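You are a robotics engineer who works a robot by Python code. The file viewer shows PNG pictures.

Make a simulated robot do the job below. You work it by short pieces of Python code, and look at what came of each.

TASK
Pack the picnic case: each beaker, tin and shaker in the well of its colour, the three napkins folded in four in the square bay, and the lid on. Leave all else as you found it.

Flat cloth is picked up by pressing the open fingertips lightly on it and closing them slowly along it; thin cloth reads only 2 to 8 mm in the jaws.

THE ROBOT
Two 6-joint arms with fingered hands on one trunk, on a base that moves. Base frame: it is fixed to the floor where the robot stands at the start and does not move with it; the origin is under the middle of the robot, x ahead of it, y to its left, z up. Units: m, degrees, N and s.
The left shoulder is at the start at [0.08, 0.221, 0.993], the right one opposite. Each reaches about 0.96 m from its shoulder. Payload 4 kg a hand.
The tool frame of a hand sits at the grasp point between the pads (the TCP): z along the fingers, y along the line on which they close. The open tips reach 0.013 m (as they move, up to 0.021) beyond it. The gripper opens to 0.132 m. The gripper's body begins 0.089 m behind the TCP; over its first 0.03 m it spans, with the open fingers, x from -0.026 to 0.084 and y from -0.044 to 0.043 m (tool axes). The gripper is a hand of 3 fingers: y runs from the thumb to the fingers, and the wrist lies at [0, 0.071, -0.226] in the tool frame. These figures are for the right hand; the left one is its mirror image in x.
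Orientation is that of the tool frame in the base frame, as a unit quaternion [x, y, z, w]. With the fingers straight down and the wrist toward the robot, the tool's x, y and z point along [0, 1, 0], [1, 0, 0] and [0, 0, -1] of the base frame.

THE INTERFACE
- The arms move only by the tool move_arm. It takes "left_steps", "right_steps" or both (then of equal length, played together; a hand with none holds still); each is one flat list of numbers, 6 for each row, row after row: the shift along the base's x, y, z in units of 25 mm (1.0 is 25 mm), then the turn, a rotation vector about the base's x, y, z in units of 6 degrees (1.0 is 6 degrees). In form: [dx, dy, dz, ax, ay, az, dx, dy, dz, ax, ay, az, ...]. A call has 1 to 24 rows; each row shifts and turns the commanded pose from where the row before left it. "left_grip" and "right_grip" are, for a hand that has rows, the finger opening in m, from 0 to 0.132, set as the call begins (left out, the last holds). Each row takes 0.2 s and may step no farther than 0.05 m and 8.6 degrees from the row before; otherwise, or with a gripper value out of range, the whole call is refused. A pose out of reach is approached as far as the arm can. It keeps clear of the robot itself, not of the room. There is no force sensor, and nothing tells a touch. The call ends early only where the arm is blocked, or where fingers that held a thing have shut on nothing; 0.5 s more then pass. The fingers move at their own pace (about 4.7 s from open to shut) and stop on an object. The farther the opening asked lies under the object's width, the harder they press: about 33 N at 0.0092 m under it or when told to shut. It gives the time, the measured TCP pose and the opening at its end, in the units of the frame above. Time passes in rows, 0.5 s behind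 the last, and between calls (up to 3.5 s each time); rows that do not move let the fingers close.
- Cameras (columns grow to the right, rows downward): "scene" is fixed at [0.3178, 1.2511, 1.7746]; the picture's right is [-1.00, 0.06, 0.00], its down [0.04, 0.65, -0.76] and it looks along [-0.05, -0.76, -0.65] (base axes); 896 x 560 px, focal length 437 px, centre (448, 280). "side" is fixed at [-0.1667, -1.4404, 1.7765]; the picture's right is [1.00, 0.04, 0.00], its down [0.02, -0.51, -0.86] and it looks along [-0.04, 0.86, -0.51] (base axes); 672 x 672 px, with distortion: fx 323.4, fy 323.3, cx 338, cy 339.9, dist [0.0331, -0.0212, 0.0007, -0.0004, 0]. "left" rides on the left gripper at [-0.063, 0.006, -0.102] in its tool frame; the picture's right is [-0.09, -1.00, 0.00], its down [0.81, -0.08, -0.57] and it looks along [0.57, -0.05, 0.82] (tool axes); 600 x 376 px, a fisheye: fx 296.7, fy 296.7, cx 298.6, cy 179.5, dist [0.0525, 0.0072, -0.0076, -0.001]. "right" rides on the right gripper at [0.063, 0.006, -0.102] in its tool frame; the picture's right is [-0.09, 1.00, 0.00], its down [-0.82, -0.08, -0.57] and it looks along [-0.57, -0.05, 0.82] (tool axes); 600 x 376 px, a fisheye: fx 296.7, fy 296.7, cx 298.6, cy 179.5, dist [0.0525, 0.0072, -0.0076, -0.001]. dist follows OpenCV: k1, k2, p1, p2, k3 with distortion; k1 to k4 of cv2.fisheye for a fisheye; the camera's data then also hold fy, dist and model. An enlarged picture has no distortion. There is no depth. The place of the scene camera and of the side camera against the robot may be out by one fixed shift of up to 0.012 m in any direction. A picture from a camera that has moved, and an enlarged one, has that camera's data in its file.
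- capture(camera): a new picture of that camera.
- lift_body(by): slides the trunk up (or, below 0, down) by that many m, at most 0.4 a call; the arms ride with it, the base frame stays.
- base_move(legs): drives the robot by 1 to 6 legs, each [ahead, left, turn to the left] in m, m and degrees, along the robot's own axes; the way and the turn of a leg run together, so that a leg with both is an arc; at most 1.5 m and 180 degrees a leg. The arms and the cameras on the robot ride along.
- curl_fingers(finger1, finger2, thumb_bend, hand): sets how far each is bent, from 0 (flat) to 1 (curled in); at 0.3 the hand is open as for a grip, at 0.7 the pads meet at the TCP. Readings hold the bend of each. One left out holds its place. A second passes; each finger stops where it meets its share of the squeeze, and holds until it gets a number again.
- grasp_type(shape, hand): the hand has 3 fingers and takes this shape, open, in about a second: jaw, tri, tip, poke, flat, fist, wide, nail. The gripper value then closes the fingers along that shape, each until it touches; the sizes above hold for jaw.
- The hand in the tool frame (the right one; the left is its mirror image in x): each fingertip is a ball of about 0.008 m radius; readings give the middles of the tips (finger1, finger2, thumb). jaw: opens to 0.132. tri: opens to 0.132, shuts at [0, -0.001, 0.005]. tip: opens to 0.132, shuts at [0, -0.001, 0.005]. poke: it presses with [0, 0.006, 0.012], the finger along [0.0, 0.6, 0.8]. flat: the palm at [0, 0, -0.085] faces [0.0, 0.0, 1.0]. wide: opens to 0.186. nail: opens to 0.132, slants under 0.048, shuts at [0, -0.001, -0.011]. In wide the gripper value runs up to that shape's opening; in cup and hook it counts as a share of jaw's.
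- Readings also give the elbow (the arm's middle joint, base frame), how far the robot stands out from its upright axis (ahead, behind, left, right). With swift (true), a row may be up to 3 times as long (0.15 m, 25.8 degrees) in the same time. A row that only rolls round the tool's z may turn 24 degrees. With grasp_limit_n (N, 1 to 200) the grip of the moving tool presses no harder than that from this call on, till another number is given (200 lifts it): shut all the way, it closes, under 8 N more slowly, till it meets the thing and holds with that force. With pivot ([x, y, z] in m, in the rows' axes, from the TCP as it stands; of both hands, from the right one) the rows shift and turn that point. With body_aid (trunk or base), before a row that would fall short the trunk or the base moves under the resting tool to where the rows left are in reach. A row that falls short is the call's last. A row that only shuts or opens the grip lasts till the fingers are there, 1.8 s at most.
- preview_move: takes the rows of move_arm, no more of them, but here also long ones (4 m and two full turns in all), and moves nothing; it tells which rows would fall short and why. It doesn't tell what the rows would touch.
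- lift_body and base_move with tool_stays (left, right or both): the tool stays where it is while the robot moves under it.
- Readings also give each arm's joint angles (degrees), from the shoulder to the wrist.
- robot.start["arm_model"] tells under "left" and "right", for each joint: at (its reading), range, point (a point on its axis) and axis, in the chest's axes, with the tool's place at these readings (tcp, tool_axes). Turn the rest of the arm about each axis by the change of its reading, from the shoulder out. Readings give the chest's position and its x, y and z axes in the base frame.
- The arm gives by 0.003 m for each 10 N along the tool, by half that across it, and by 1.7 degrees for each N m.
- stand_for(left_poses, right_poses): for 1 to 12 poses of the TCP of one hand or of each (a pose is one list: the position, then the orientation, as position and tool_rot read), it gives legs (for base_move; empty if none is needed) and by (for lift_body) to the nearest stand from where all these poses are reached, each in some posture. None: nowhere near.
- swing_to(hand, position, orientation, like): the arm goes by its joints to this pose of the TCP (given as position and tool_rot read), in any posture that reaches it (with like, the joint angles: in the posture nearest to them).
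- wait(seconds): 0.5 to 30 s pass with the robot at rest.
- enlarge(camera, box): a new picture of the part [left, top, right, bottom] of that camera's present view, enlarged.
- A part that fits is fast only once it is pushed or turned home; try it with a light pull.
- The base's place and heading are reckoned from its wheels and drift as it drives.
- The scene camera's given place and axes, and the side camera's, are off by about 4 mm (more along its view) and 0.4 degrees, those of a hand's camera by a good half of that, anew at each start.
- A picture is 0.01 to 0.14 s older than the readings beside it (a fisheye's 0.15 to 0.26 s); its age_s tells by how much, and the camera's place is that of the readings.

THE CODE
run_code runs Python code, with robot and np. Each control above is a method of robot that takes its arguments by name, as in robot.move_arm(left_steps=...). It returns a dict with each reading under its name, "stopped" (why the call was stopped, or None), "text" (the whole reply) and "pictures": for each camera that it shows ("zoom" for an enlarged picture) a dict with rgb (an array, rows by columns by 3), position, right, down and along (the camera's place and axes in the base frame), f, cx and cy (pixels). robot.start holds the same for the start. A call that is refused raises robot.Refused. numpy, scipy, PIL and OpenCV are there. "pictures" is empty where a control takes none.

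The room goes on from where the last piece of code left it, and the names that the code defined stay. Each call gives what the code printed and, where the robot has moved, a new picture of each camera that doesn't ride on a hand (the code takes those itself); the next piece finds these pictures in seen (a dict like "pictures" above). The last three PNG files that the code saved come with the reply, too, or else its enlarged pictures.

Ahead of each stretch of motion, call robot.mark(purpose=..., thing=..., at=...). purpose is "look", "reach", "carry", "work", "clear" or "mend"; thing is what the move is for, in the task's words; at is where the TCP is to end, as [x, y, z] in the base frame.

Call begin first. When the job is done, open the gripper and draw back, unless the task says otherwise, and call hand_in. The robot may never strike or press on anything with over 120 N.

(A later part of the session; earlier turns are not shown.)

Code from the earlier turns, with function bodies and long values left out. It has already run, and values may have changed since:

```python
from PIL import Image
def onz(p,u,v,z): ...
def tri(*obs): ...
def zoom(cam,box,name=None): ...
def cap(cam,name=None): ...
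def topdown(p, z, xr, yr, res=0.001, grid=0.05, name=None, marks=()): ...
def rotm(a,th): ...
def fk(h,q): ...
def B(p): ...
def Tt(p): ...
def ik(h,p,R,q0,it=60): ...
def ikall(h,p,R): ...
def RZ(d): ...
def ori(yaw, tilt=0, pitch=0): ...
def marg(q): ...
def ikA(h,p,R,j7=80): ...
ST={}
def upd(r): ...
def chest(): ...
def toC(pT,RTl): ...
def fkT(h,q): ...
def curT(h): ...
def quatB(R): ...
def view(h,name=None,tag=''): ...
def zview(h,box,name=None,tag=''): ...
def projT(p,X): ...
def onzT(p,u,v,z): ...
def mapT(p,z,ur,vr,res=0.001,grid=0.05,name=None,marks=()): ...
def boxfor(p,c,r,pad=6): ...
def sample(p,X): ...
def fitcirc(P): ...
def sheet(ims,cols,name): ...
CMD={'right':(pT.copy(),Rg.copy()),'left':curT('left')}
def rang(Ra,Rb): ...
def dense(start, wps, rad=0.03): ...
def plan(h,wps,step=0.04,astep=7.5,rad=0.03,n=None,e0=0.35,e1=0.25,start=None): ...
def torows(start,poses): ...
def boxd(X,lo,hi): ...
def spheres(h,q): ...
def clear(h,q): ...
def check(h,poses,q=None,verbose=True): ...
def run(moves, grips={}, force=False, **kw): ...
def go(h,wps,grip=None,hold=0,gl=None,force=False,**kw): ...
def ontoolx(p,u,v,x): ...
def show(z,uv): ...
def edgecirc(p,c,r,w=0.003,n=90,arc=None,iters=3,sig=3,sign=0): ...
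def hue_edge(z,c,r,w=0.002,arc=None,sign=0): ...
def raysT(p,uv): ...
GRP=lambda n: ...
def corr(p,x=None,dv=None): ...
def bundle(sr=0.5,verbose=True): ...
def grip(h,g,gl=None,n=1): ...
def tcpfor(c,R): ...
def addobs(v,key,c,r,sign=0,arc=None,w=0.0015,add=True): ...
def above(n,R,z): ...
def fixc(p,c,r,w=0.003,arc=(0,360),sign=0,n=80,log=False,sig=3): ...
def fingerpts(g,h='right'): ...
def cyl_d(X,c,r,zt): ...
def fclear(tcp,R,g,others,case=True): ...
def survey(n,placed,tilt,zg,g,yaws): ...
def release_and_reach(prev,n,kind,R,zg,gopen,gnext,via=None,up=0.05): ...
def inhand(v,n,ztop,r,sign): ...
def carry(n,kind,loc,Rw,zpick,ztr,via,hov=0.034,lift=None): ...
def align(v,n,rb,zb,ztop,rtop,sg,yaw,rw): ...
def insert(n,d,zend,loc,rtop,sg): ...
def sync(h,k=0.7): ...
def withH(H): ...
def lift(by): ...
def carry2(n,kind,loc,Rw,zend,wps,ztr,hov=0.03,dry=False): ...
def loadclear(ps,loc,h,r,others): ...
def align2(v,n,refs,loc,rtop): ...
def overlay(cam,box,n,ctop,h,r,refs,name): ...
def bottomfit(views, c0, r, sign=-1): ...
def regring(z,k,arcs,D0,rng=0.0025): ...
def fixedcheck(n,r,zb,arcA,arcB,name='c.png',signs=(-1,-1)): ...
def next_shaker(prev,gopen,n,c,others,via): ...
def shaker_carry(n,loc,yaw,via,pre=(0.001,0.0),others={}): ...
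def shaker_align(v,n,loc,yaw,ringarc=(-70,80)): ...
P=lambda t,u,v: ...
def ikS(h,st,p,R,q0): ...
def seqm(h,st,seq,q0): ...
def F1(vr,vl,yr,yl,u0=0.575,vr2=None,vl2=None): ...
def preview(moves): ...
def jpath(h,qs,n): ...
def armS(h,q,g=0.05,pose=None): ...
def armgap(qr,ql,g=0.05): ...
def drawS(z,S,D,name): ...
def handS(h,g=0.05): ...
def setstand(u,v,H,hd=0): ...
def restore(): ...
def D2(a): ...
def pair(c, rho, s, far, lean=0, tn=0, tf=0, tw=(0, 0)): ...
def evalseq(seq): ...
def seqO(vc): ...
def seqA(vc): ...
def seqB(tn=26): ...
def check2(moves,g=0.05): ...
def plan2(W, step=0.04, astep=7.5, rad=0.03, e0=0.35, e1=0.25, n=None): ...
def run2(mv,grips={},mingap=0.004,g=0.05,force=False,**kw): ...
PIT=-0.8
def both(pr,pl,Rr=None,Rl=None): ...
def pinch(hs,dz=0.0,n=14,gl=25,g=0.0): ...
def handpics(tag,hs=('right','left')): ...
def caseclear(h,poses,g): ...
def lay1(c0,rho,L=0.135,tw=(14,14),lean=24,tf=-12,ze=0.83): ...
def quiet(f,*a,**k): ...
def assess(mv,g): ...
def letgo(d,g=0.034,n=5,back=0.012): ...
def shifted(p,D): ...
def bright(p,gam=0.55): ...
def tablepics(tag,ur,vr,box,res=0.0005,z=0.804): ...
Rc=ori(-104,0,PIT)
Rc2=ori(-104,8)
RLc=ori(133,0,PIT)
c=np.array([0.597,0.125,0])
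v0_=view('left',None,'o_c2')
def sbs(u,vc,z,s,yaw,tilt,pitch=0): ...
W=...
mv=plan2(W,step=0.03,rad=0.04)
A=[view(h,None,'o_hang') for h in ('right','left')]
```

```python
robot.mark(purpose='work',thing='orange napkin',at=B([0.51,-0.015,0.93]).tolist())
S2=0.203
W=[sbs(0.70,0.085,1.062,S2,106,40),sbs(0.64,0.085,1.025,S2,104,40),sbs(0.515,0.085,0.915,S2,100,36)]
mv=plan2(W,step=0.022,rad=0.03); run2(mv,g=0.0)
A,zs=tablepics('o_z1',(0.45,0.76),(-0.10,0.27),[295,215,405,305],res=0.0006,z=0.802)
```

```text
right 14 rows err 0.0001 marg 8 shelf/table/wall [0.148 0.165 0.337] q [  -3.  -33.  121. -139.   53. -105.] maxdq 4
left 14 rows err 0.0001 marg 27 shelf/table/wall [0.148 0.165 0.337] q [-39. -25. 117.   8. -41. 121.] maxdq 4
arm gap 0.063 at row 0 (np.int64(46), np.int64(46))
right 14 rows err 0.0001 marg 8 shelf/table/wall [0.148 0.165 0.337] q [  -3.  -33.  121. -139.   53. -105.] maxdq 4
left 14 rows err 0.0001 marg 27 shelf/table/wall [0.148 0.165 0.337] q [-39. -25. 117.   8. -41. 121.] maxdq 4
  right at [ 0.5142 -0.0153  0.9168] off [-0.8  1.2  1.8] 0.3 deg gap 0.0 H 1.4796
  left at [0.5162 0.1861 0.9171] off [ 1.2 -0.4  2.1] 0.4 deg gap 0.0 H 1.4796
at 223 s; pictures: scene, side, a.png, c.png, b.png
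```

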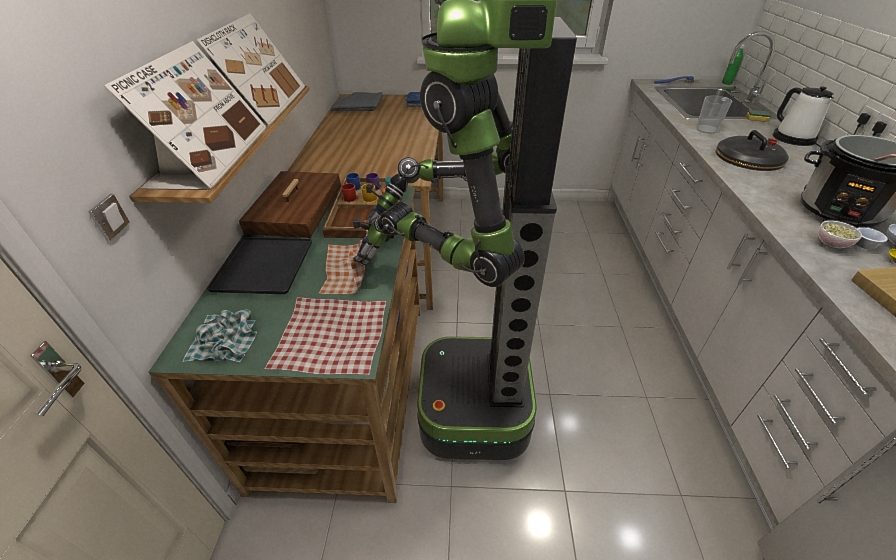

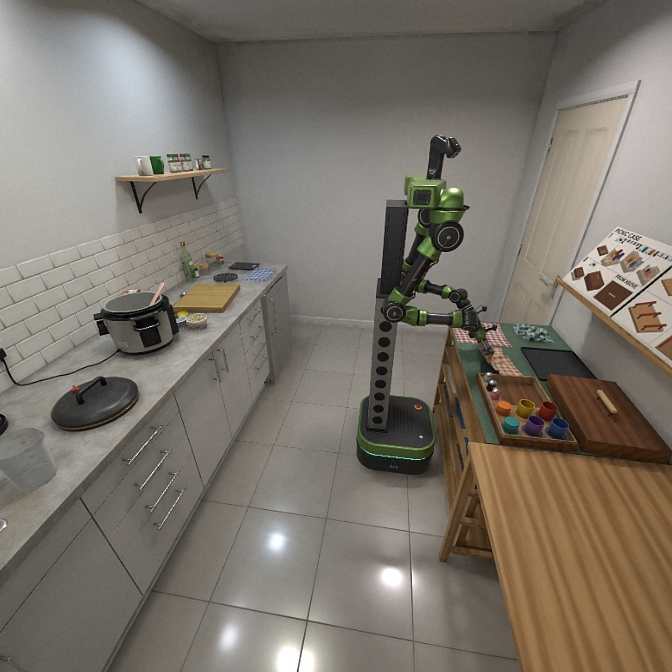

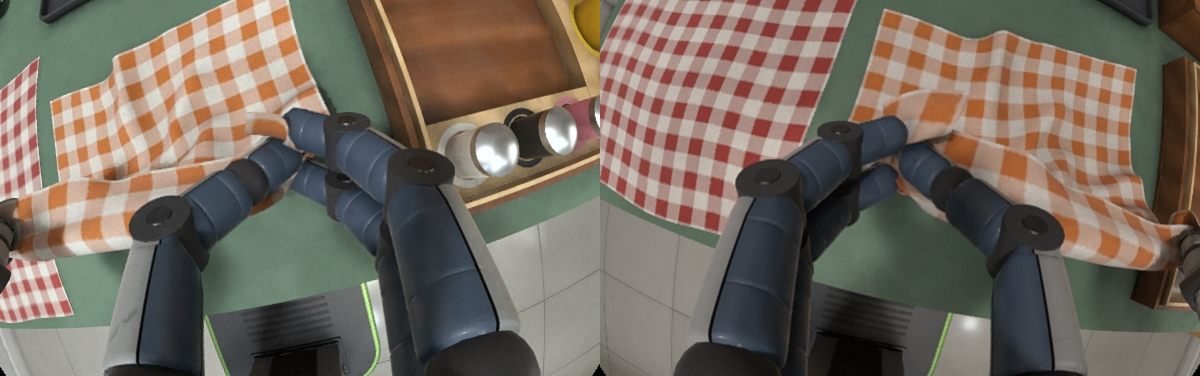

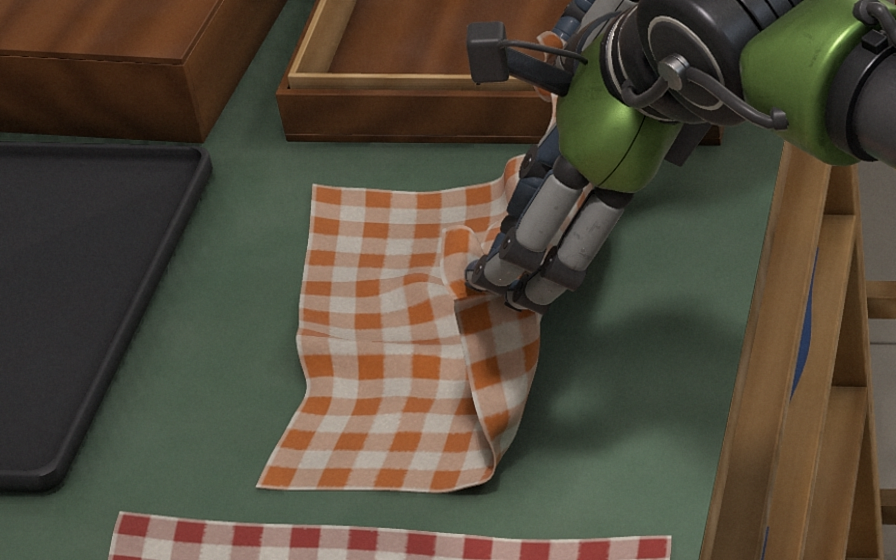

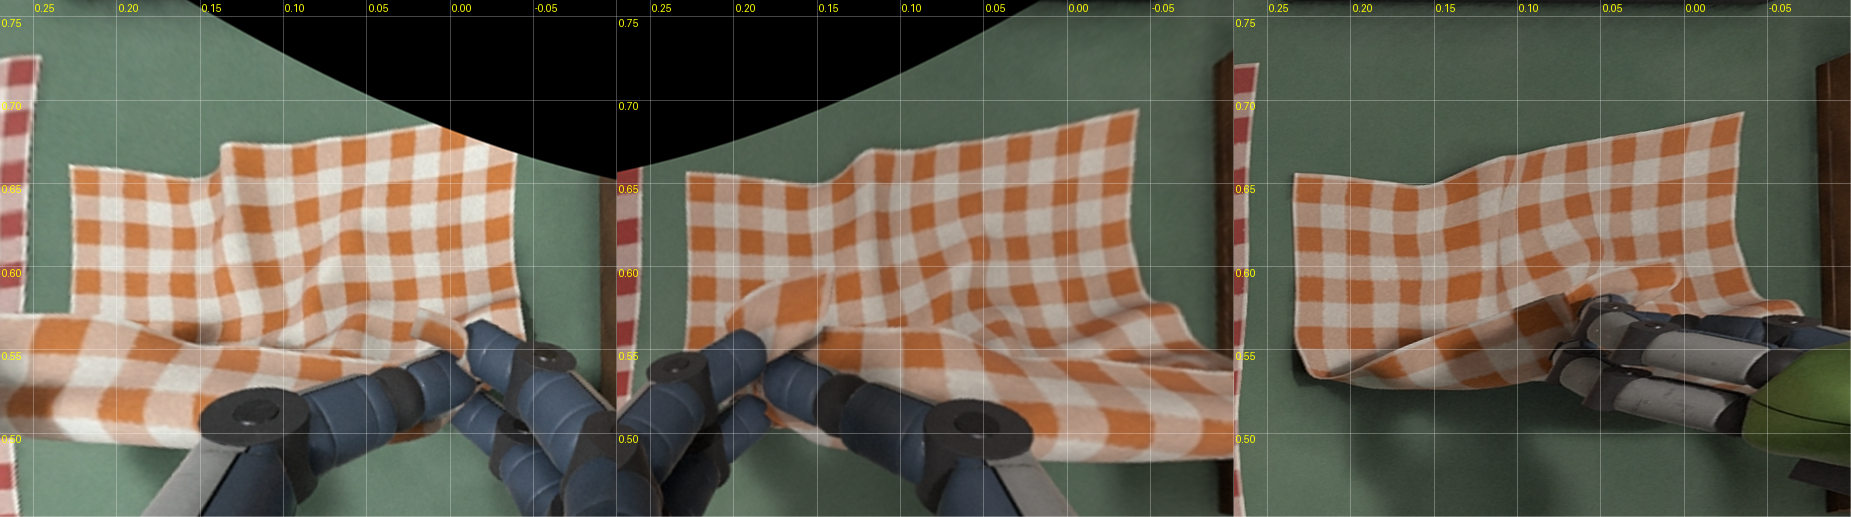

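```python
def foldpose(c,rho,z,s,yaw,tilt,dy=(0,0)):
    c=np.r_[c[:2],z]; e=D2(rho+90)
    return {'right':(c-s/2*e,ori(-yaw+rho+dy[0],tilt)),'left':(c+s/2*e,ori(yaw+rho+dy[1],-tilt))}
robot.mark(purpose='work',thing='orange napkin',at=B([0.66,-0.011,0.823]).tolist())
W=[foldpose([0.58,0.086],3,0.905,S2,112,24),foldpose([0.63,0.088],6,0.868,S2,124,10),foldpose([0.646,0.0895],7.8,0.823,S2,132,2,dy=(0,-3))]
mv=plan2(W,step=0.02,rad=0.03,astep=6); print(assess(mv,0.035)); run2(mv,g=0.0)
A,zs=tablepics('o_z2',(0.48,0.74),(-0.10,0.27),[295,225,405,305],res=0.0006,z=0.803)
```

```text
{'right': (np.float64(0.0), 15, (0.0071, 'table')), 'left': (np.float64(0.0001), 22, (0.0071, 'table'))}
right 12 rows err 0.0000 marg 16 shelf/table/wall [0.2   0.095 0.301] q [  -0.    5.   80. -145.   64.  -65.] maxdq 6
left 12 rows err 0.0001 marg 23 shelf/table/wall [0.238 0.095 0.338] q [-20.   4.  82.  18. -50. 149.] maxdq 5
arm gap 0.075 at row 3 (np.int64(46), np.int64(46))
right 12 rows err 0.0000 marg 16 shelf/table/wall [0.2   0.095 0.301] q [  -0.    5.   80. -145.   64.  -65.] maxdq 6
left 12 rows err 0.0001 marg 23 shelf/table/wall [0.238 0.095 0.338] q [-20.   4.  82.  18. -50. 149.] maxdq 5
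  right at [ 0.6586 -0.0114  0.8232] off [-1.2 -0.4  0.2] 0.1 deg gap 0.0 H 1.4796
  left at [0.6327 0.1898 0.8234] off [ 0.5 -0.3  0.4] 0.3 deg gap 0.0 H 1.4796
at 225 s; pictures: scene, side, a.png, c.png, b.png
```

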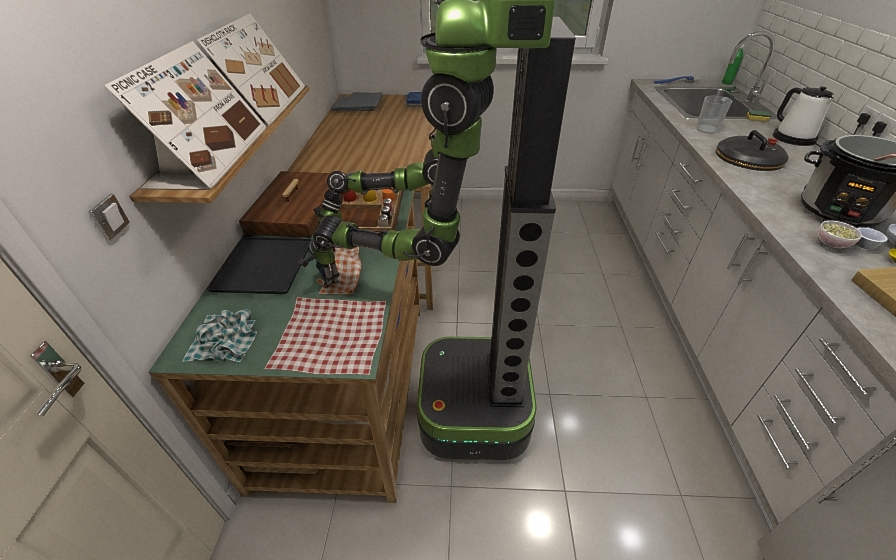

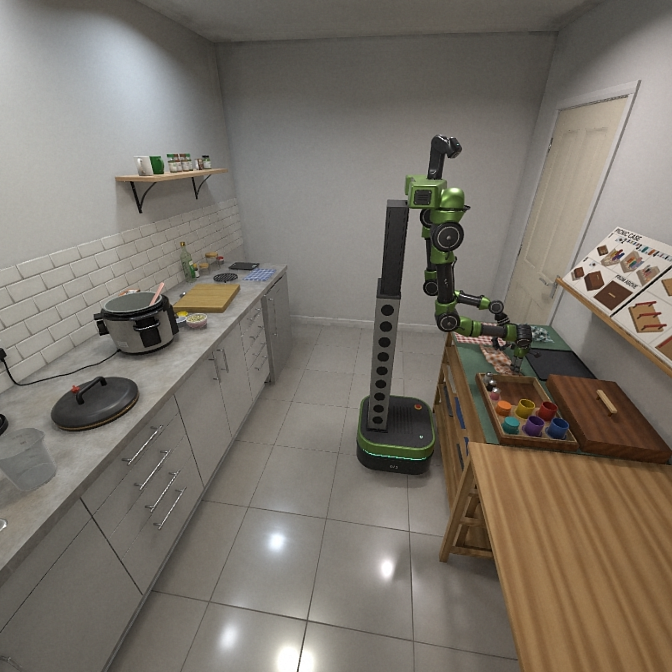

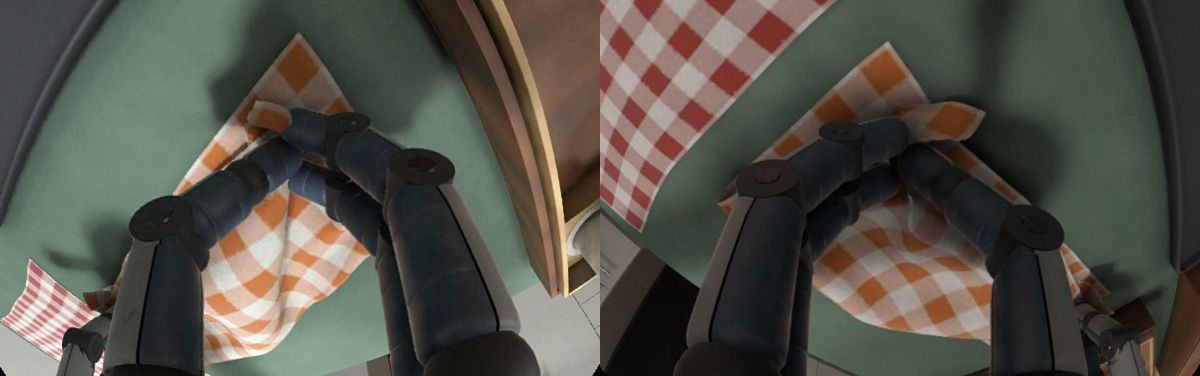

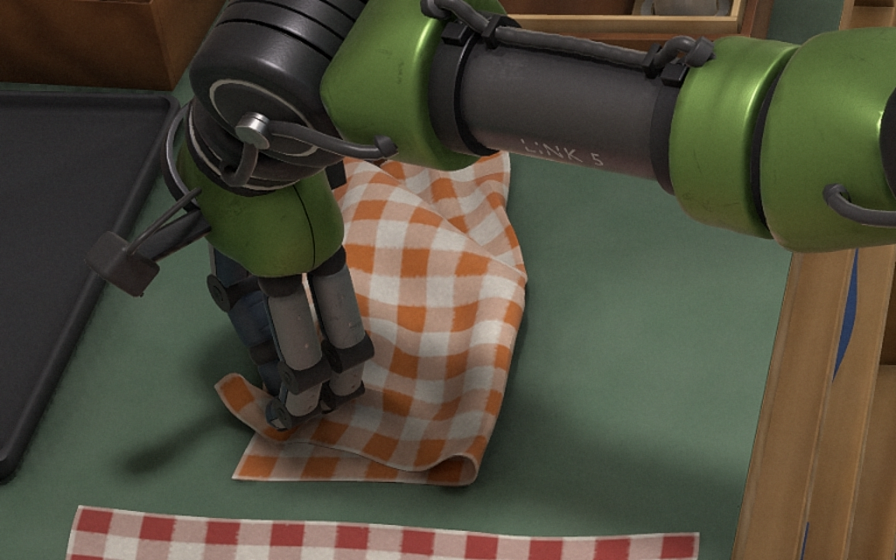

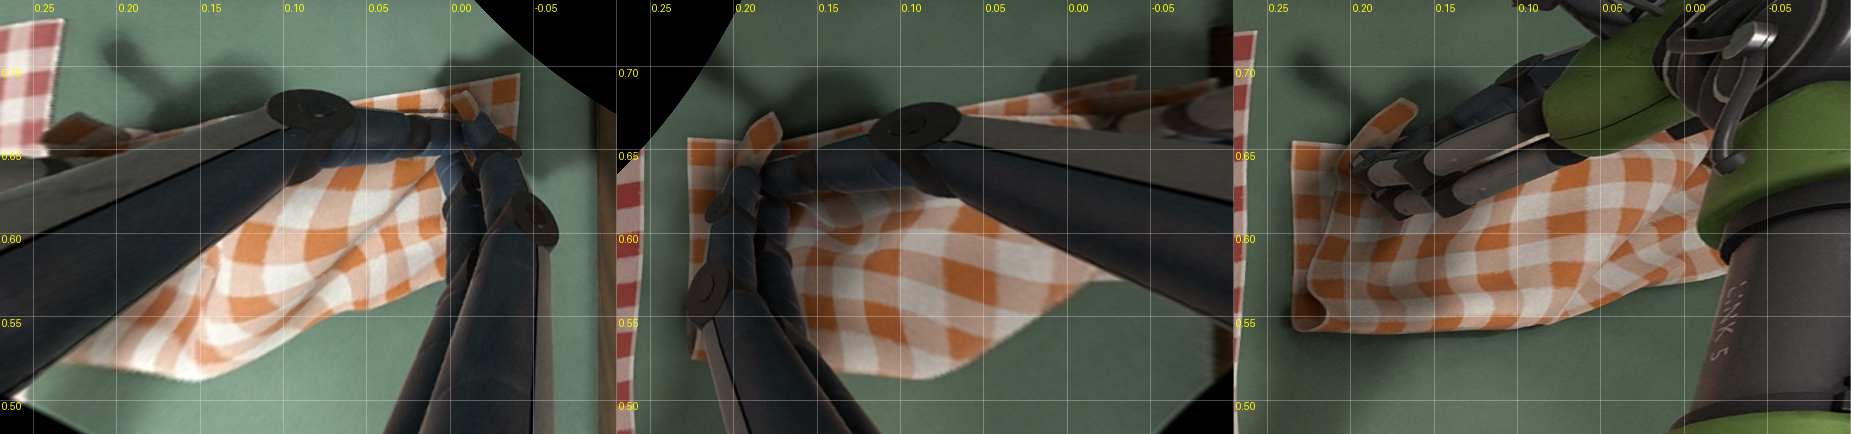

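```python
import inspect
tablepics('s0',(0.48,0.76),(-0.10,0.30),[295,235,405,305])
```

```text
at 225 s; pictures: a.png, c.png
```

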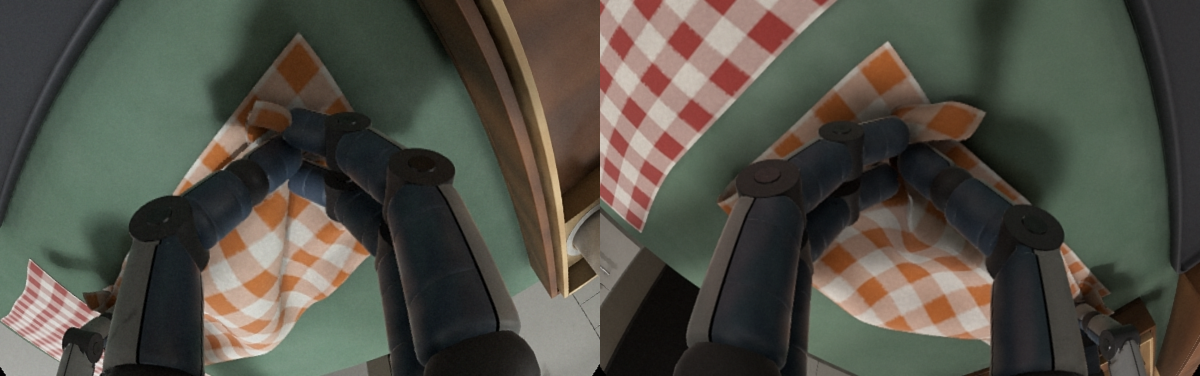

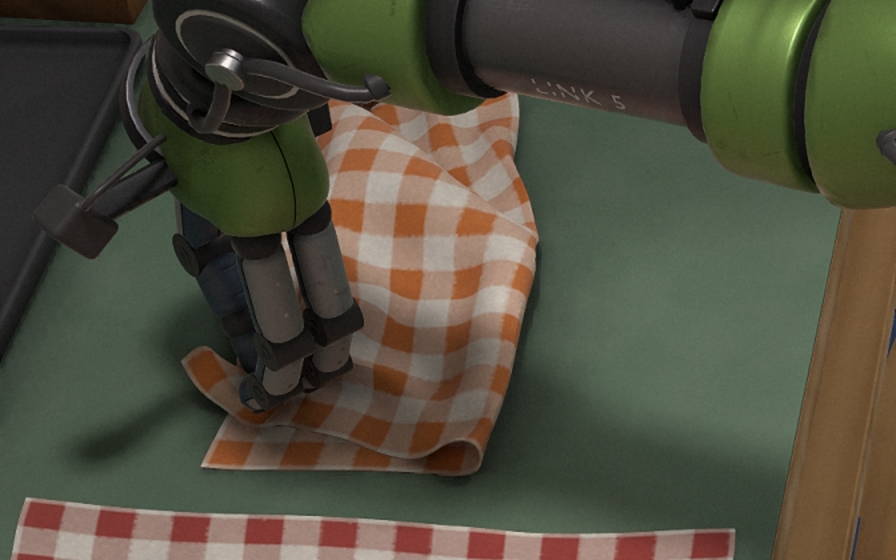

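```python
SAVE={k:ST[k] for k in ('chest position','chest axes')}
robot.mark(purpose='clear',thing='orange napkin',at=B(CMD['right'][0]+[-0.01,0.01,0.085]).tolist())
mv={h:[(CMD[h][0]+[0,0,0.002*(i+1)/5],CMD[h][1]) for i in range(5)] for h in ('right','left')}
W=[{h:(CMD[h][0]+[0,0,0.03],CMD[h][1]) for h in mv},{'right':(CMD['right'][0]+[-0.015,0.005,0.09],CMD['right'][1]),'left':(CMD['left'][0]+[-0.015,-0.005,0.09],CMD['left'][1])}]
m2=plan2(W,step=0.02)
mv={h:mv[h]+[(p+[0,0,0.002*(1-(i+1)/len(m2[h]))],R) for i,(p,R) in enumerate(m2[h])] for h in mv}
run2(mv,{'right':0.036,'left':0.036},force=True)
A,zs=tablepics('s1',(0.48,0.76),(-0.10,0.30),[295,235,405,305])
```

```text
right 12 rows err 0.0001 marg 15 shelf/table/wall [0.187 0.095 0.301] q [  -1.    2.   99. -149.   76.  -55.] maxdq 4
left 12 rows err 0.0001 marg 16 shelf/table/wall [0.215 0.095 0.338] q [-22.   1. 101.  14. -64. 156.] maxdq 4
arm gap 0.082 at row 11 (np.int64(39), np.int64(39))
right 12 rows err 0.0001 marg 15 shelf/table/wall [0.187 0.095 0.301] q [  -1.    2.   99. -149.   76.  -55.] maxdq 4
left 12 rows err 0.0001 marg 16 shelf/table/wall [0.215 0.095 0.338] q [-22.   1. 101.  14. -64. 156.] maxdq 4
  right at [ 0.644  -0.006   0.9132] off [-0.8  0.   0.2] 0.1 deg gap 0.0365 H 1.4796
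  left at [0.6178 0.185  0.9133] off [ 0.6 -0.1  0.3] 0.2 deg gap 0.0367 H 1.4796
at 229 s; pictures: scene, side, a.png, c.png
```

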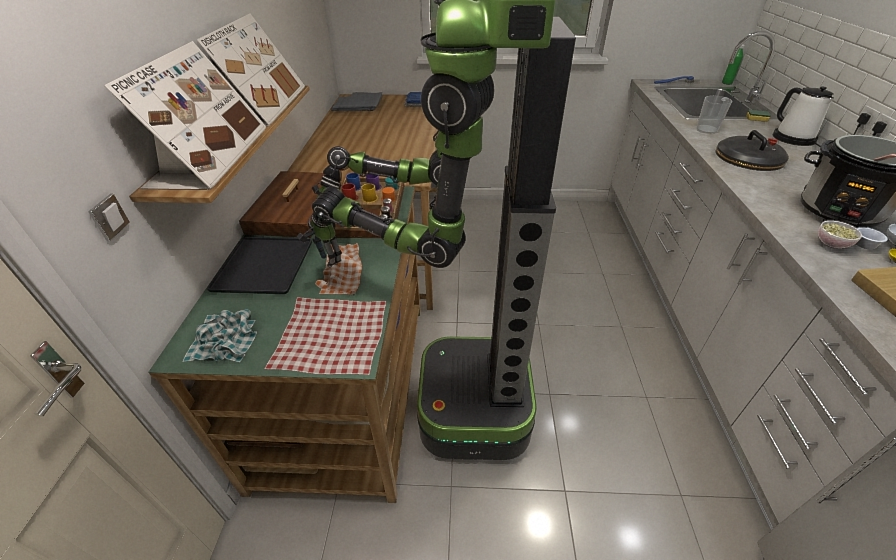

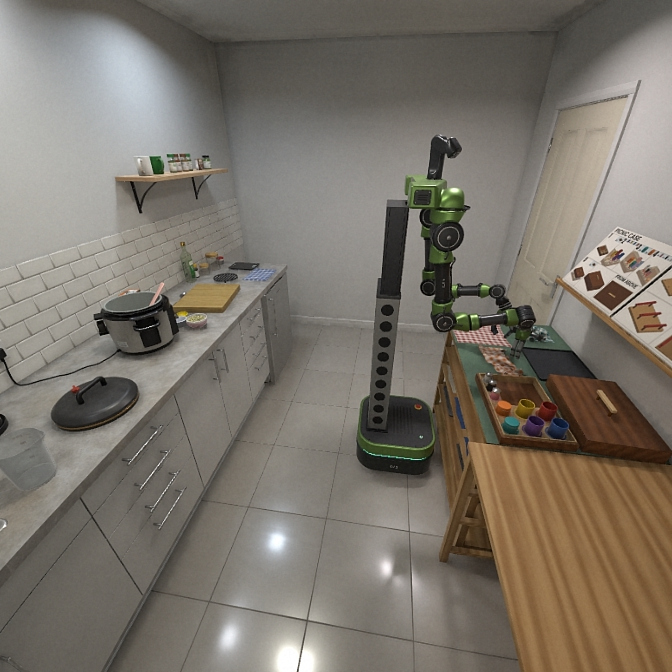

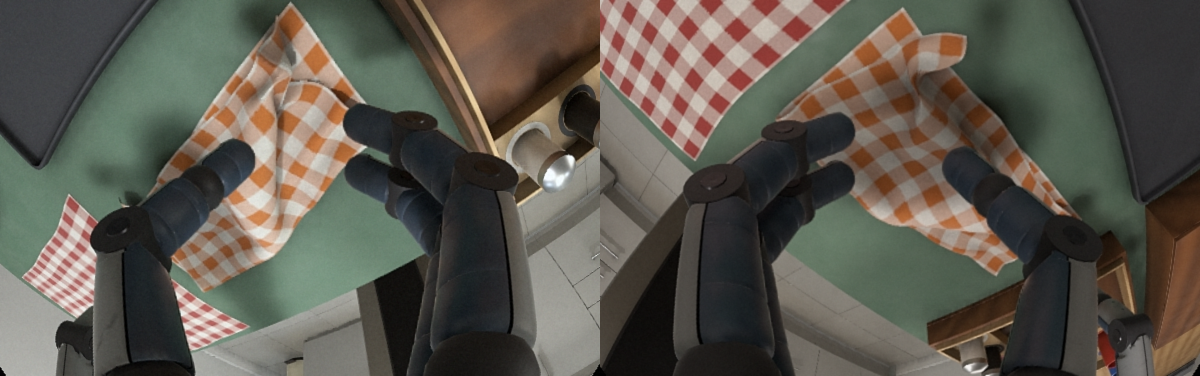

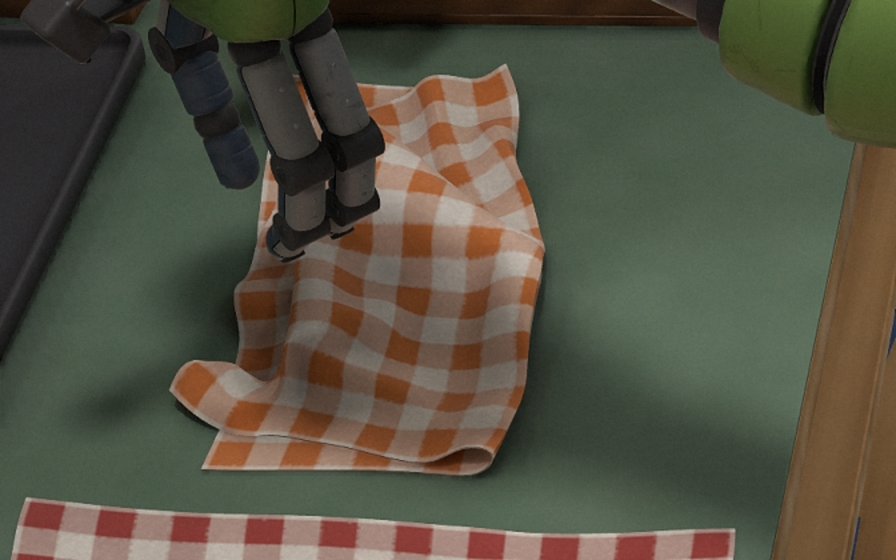

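View b.png

```text
The path b.png is not an absolute path, it should start with `/`. Maybe you meant /b.png?
```

```python
zr=zview('right',[130,0,410,300],'a.png','s1'); zl=zview('left',[150,0,500,290],'c.png','s1')
Is=[mapT(corr(a),0.804,(0.48,0.76),(-0.10,0.30),res=0.0006) for a in (zr,zl)]; sheet(Is,2,'d.png')
import os; print(os.getcwd())
```

```text
/workdir/runs/start0
at 229 s; pictures: a.png, c.png, d.png
```

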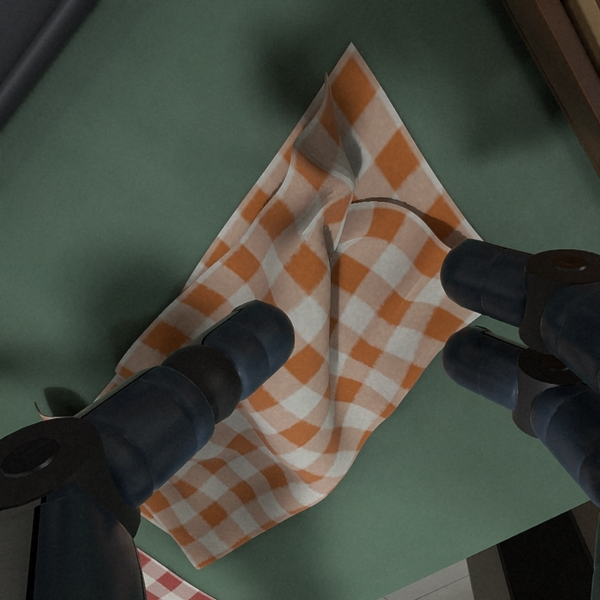

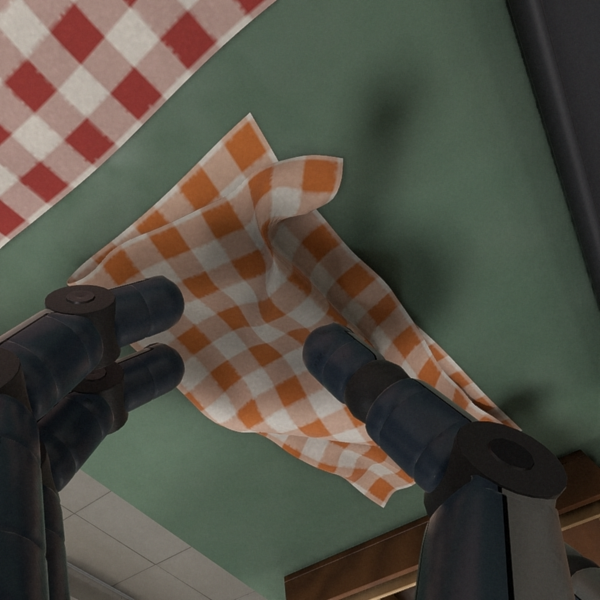

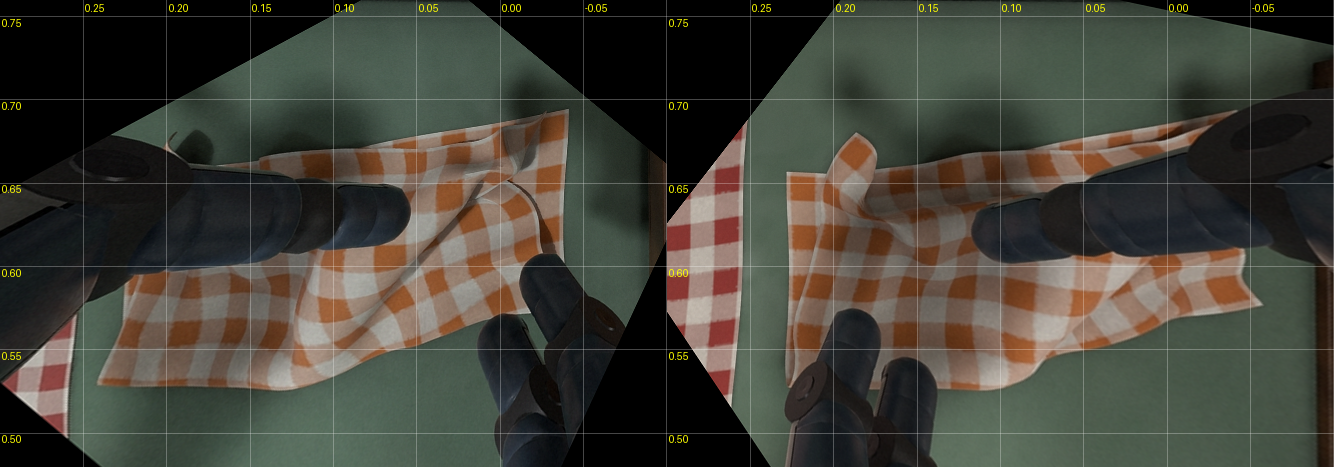

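```python
print(ST['right_fingertips'],ST['left_fingertips'])
def span(th,fi,z,tilt=0):
    th=np.array(th,float); fi=np.array(fi,float); d=fi-th; L=np.linalg.norm(d); yaw=np.degrees(np.arctan2(d[1],d[0]))
    return (np.r_[(th+fi)/2,z],ori(yaw,tilt,PIT)),L-0.017,yaw
ZS=0.8146
a0,ga0,y0=span((0.638,0.070),(0.600,0.012),ZS); a1,ga1,y1=span((0.638,0.070),(0.588,-0.014),ZS)
b0,gb0,y2=span((0.645,0.150),(0.610,0.192),ZS); b1,gb1,y3=span((0.645,0.150),(0.613,0.217),ZS)
print(ga0,ga1,y0,y1,gb0,gb1,y2,y3)
W=[{'right':(a0[0]+[0,0,0.035],a0[1]),'left':(b0[0]+[0,0,0.035],b0[1])},{'right':a0,'left':b0}]
mv=plan2(W,step=0.02); check2(mv,0.05)
check2({'right':[a0,a1],'left':[b0,b1]},0.07)
```

```text
[[0.0117, 0.0253, 0.0047], [-0.0118, 0.0256, 0.0046], [0.0007, -0.0271, 0.0034]] [[-0.0124, 0.0256, 0.0046], [0.0125, 0.0255, 0.0053], [-0.0001, -0.0268, 0.004]]
0.05233974329343889 0.08075479527879952 -123.23171106797939 -120.76271953423895 0.03767174773134661 0.057249579123386296 129.80557109226524 115.52969799053305
right 8 rows err 0.0001 marg 15 shelf/table/wall [0.194 0.087 0.318] q [  -8.    1.   84. -148.   61.  -58.] maxdq 3
left 8 rows err 0.0001 marg 17 shelf/table/wall [0.218 0.087 0.333] q [-21.   6.  79.  23. -52. 142.] maxdq 4
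arm gap 0.017 at row 6 (np.int64(39), np.int64(39))
right 2 rows err 0.0000 marg 17 shelf/table/wall [0.235 0.087 0.337] q [  -6.    0.   85. -146.   64.  -62.] maxdq 4
left 2 rows err 0.0000 marg 30 shelf/table/wall [0.221 0.087 0.322] q [-18.   7.  78.  32. -60. 122.] maxdq 19
arm gap 0.013 at row 0 (np.int64(39), np.int64(39))
at 229 s; pictures: none, as the robot has not moved
```

```python
b0,gb0,y2=span((0.643,0.150),(0.614,0.194),ZS); b1,gb1,y3=span((0.649,0.158),(0.610,0.218),ZS)
robot.mark(purpose='work',thing='orange napkin (smooth the fold)',at=B(a1[0]).tolist())
W=[{'right':(a0[0]+[0,0,0.035],a0[1]),'left':(b0[0]+[0,0,0.035],b0[1])},{'right':a0,'left':b0}]
run2(plan2(W,step=0.02),{'right':ga0,'left':gb0},g=0.05,force=True)
handpics('s2')
```

```text
right 8 rows err 0.0001 marg 15 shelf/table/wall [0.194 0.087 0.318] q [  -8.    1.   84. -148.   61.  -58.] maxdq 3
left 8 rows err 0.0001 marg 18 shelf/table/wall [0.213 0.087 0.328] q [-20.   6.  78.  28. -55. 133.] maxdq 5
arm gap 0.014 at row 6 (np.int64(39), np.int64(39))
right 8 rows err 0.0001 marg 15 shelf/table/wall [0.194 0.087 0.318] q [  -8.    1.   84. -148.   61.  -58.] maxdq 3
left 8 rows err 0.0001 marg 18 shelf/table/wall [0.213 0.087 0.328] q [-20.   6.  78.  28. -55. 133.] maxdq 5
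  right at [0.6182 0.0411 0.8157] off [-0.8  0.1  1.1] 0.4 deg gap 0.0521 H 1.4797
  left at [0.6291 0.1717 0.8154] off [ 0.6 -0.3  0.8] 0.1 deg gap 0.0367 H 1.4797
at 231 s; pictures: scene, side, a.png, b.png
```

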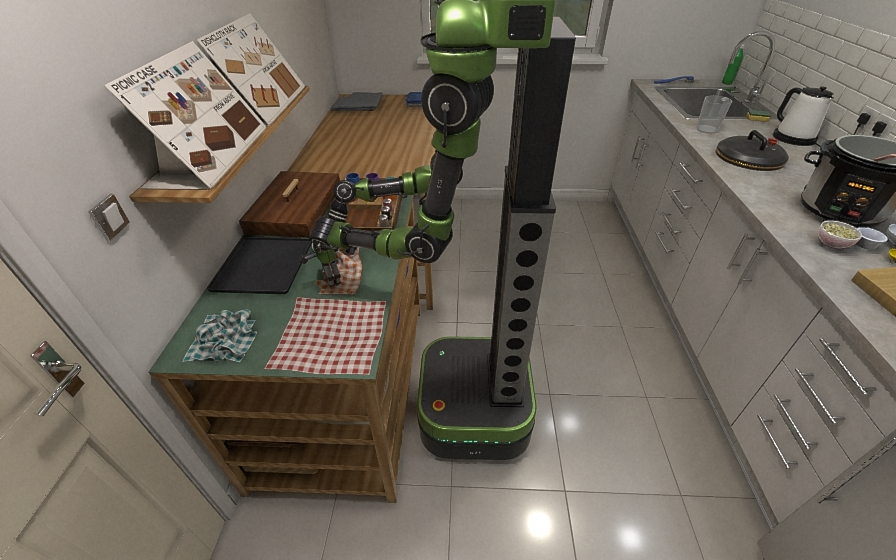

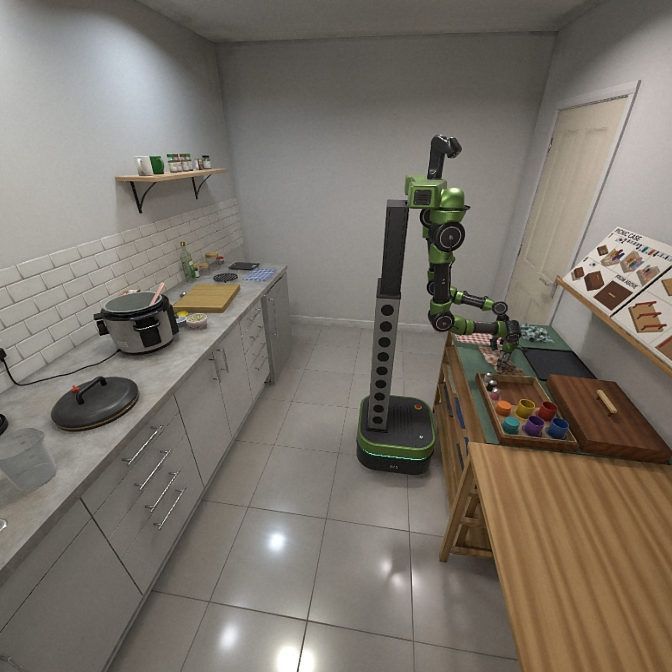

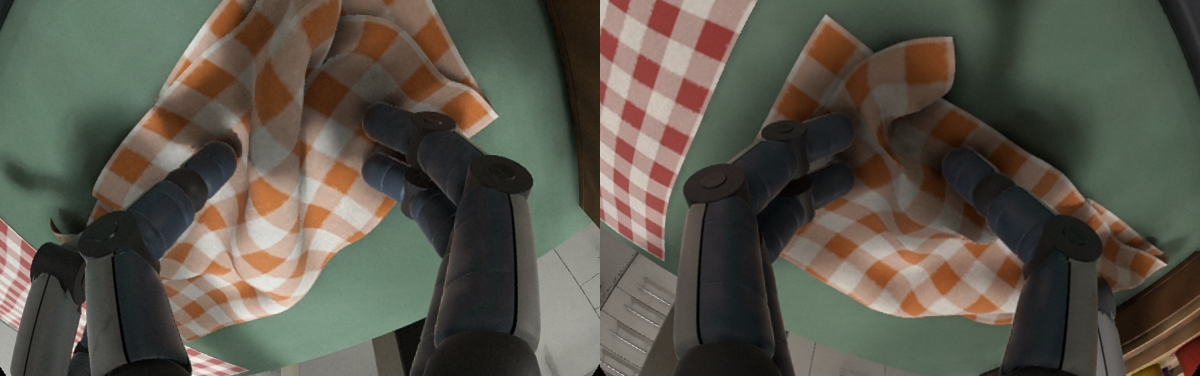

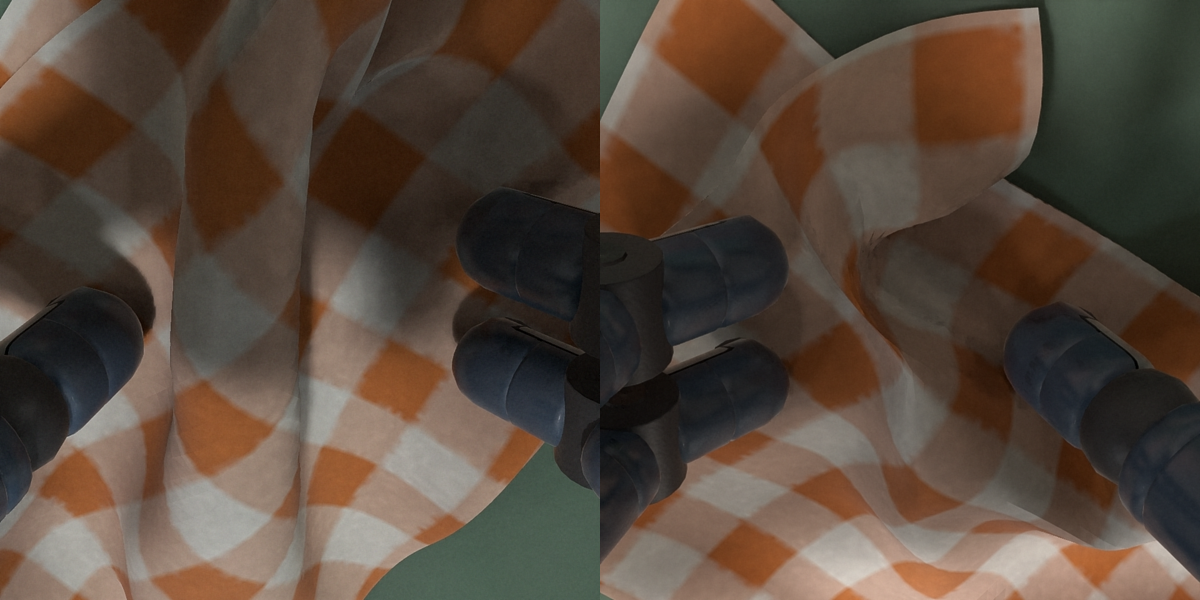

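```python
a1,ga1,y1=span((0.640,0.074),(0.586,-0.012),ZS); print(ga1,y1)
n=6
mv={'right':[(a0[0]+(a1[0]-a0[0])*(i+1)/n,a1[1]) for i in range(n)],'left':[(b0[0]+(b1[0]-b0[0])*min(1,(i+1)/4),b1[1]) for i in range(n)]}
run2(mv,{'right':ga1,'left':gb1+0.003},g=0.06,force=True)
A,zs=tablepics('s3',(0.48,0.76),(-0.10,0.30),[295,235,405,305]); Image.open('b.png').save('d.png')
```

```text
0.08454801819828885 -122.12499844038754
right 6 rows err 0.0000 marg 17 shelf/table/wall [0.235 0.087 0.337] q [  -6.    0.   86. -147.   63.  -60.] maxdq 0
left 6 rows err 0.0001 marg 40 shelf/table/wall [0.229 0.087 0.326] q [-18.   6.  79.  29. -56. 130.] maxdq 1
arm gap 0.016 at row 0 (np.int64(39), np.int64(39))
right 6 rows err 0.0000 marg 17 shelf/table/wall [0.235 0.087 0.337] q [  -6.    0.   86. -147.   63.  -60.] maxdq 0
left 6 rows err 0.0001 marg 40 shelf/table/wall [0.229 0.087 0.326] q [-18.   6.  79.  29. -56. 130.] maxdq 1
  right at [0.6118 0.0307 0.8152] off [-1.2 -0.3  0.6] 0.1 deg gap 0.0502 H 1.4796
  left at [0.6296 0.1878 0.8147] off [ 0.1 -0.2  0.1] 0.2 deg gap 0.0438 H 1.4796
at 233 s; pictures: scene, side, a.png, c.png
```

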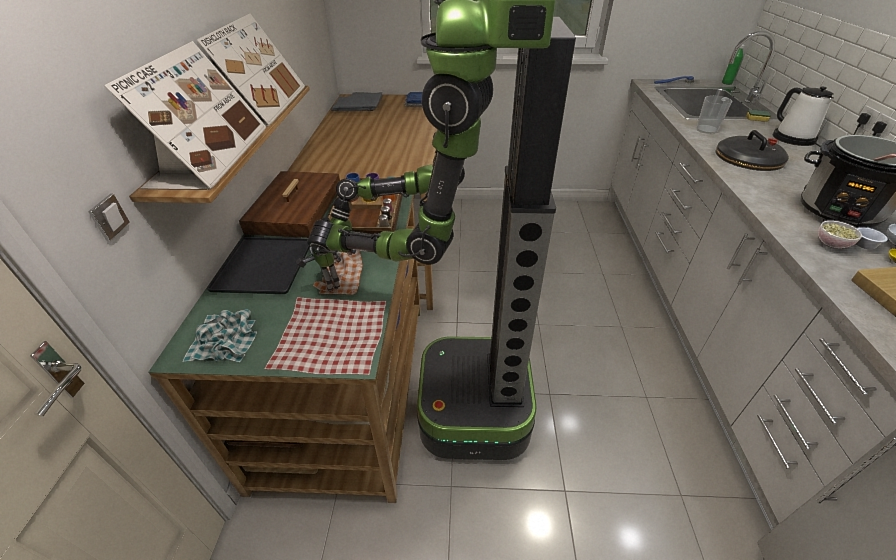

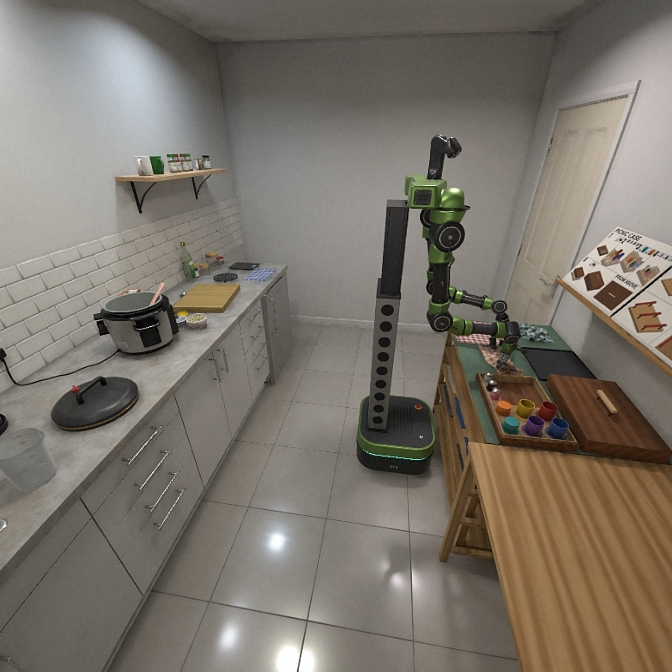

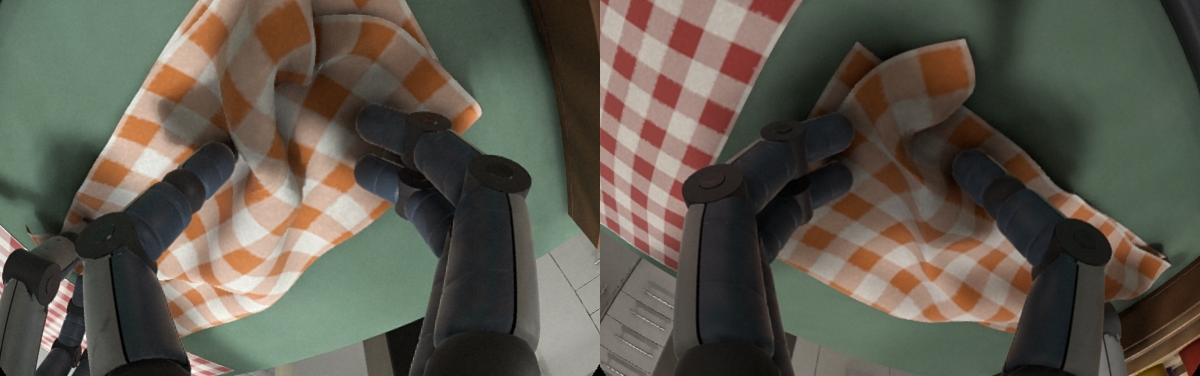

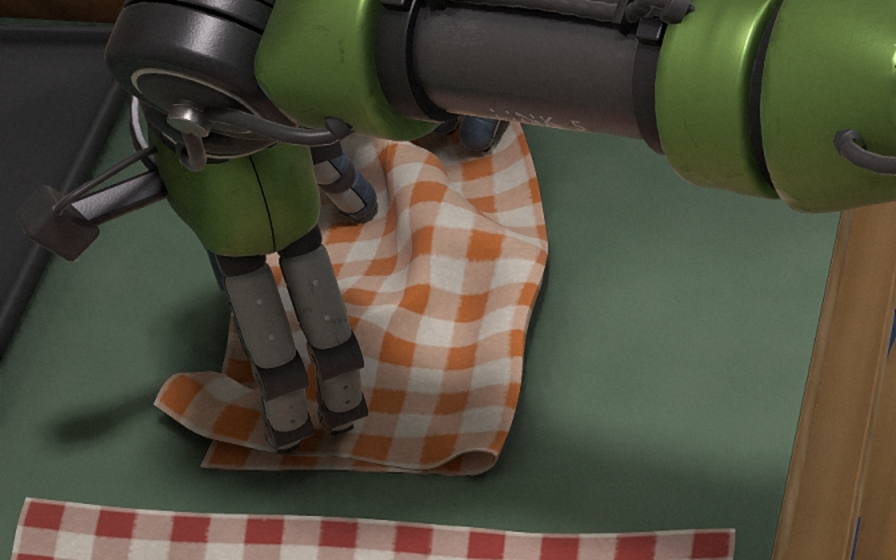

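```python
print(ST['right_fingertips'],ST['left_fingertips'],ST['right_bend'],ST['left_bend'])
n=6
mv={h:[(CMD[h][0]+[0,0,0.0012*min(1,(i+1)/3)],CMD[h][1]) for i in range(n)] for h in ('right','left')}
run(mv,{'right':ga1,'left':gb1+0.003},force=True)
print(ST['right_fingertips'],ST['left_fingertips'])
A,zs=tablepics('s4',(0.48,0.76),(-0.10,0.30),[295,235,405,305])
```

```text
[[0.0122, 0.0299, 0.0053], [-0.0117, 0.0301, 0.004], [-0.0003, -0.0345, 0.0036]] [[-0.0115, 0.0268, 0.005], [0.0114, 0.0265, 0.0049], [0.0003, -0.0316, 0.0031]] [0.57, 0.57, 0.53] [0.59, 0.59, 0.55]
right 6 rows err 0.0000 marg 17 shelf/table/wall [0.238 0.087 0.342] q [  -6.    0.   86. -147.   63.  -60.] maxdq 0
left 6 rows err 0.0000 marg 41 shelf/table/wall [0.228 0.087 0.326] q [-18.   6.  79.  29. -56. 131.] maxdq 0
  right at [0.6117 0.0305 0.8162] off [-1.3 -0.5  0.4] 0.1 deg gap 0.0444 H 1.4796
  left at [0.6297 0.188  0.8159] off [ 0.2 -0.   0.1] 0.2 deg gap 0.0572 H 1.4796
[[0.012, 0.0276, 0.0063], [-0.012, 0.0278, 0.0046], [0.0007, -0.034, 0.0042]] [[-0.0117, 0.0362, 0.004], [0.0112, 0.0358, 0.0051], [0.0002, -0.0374, 0.0041]]
at 235 s; pictures: scene, side, a.png, c.png
```

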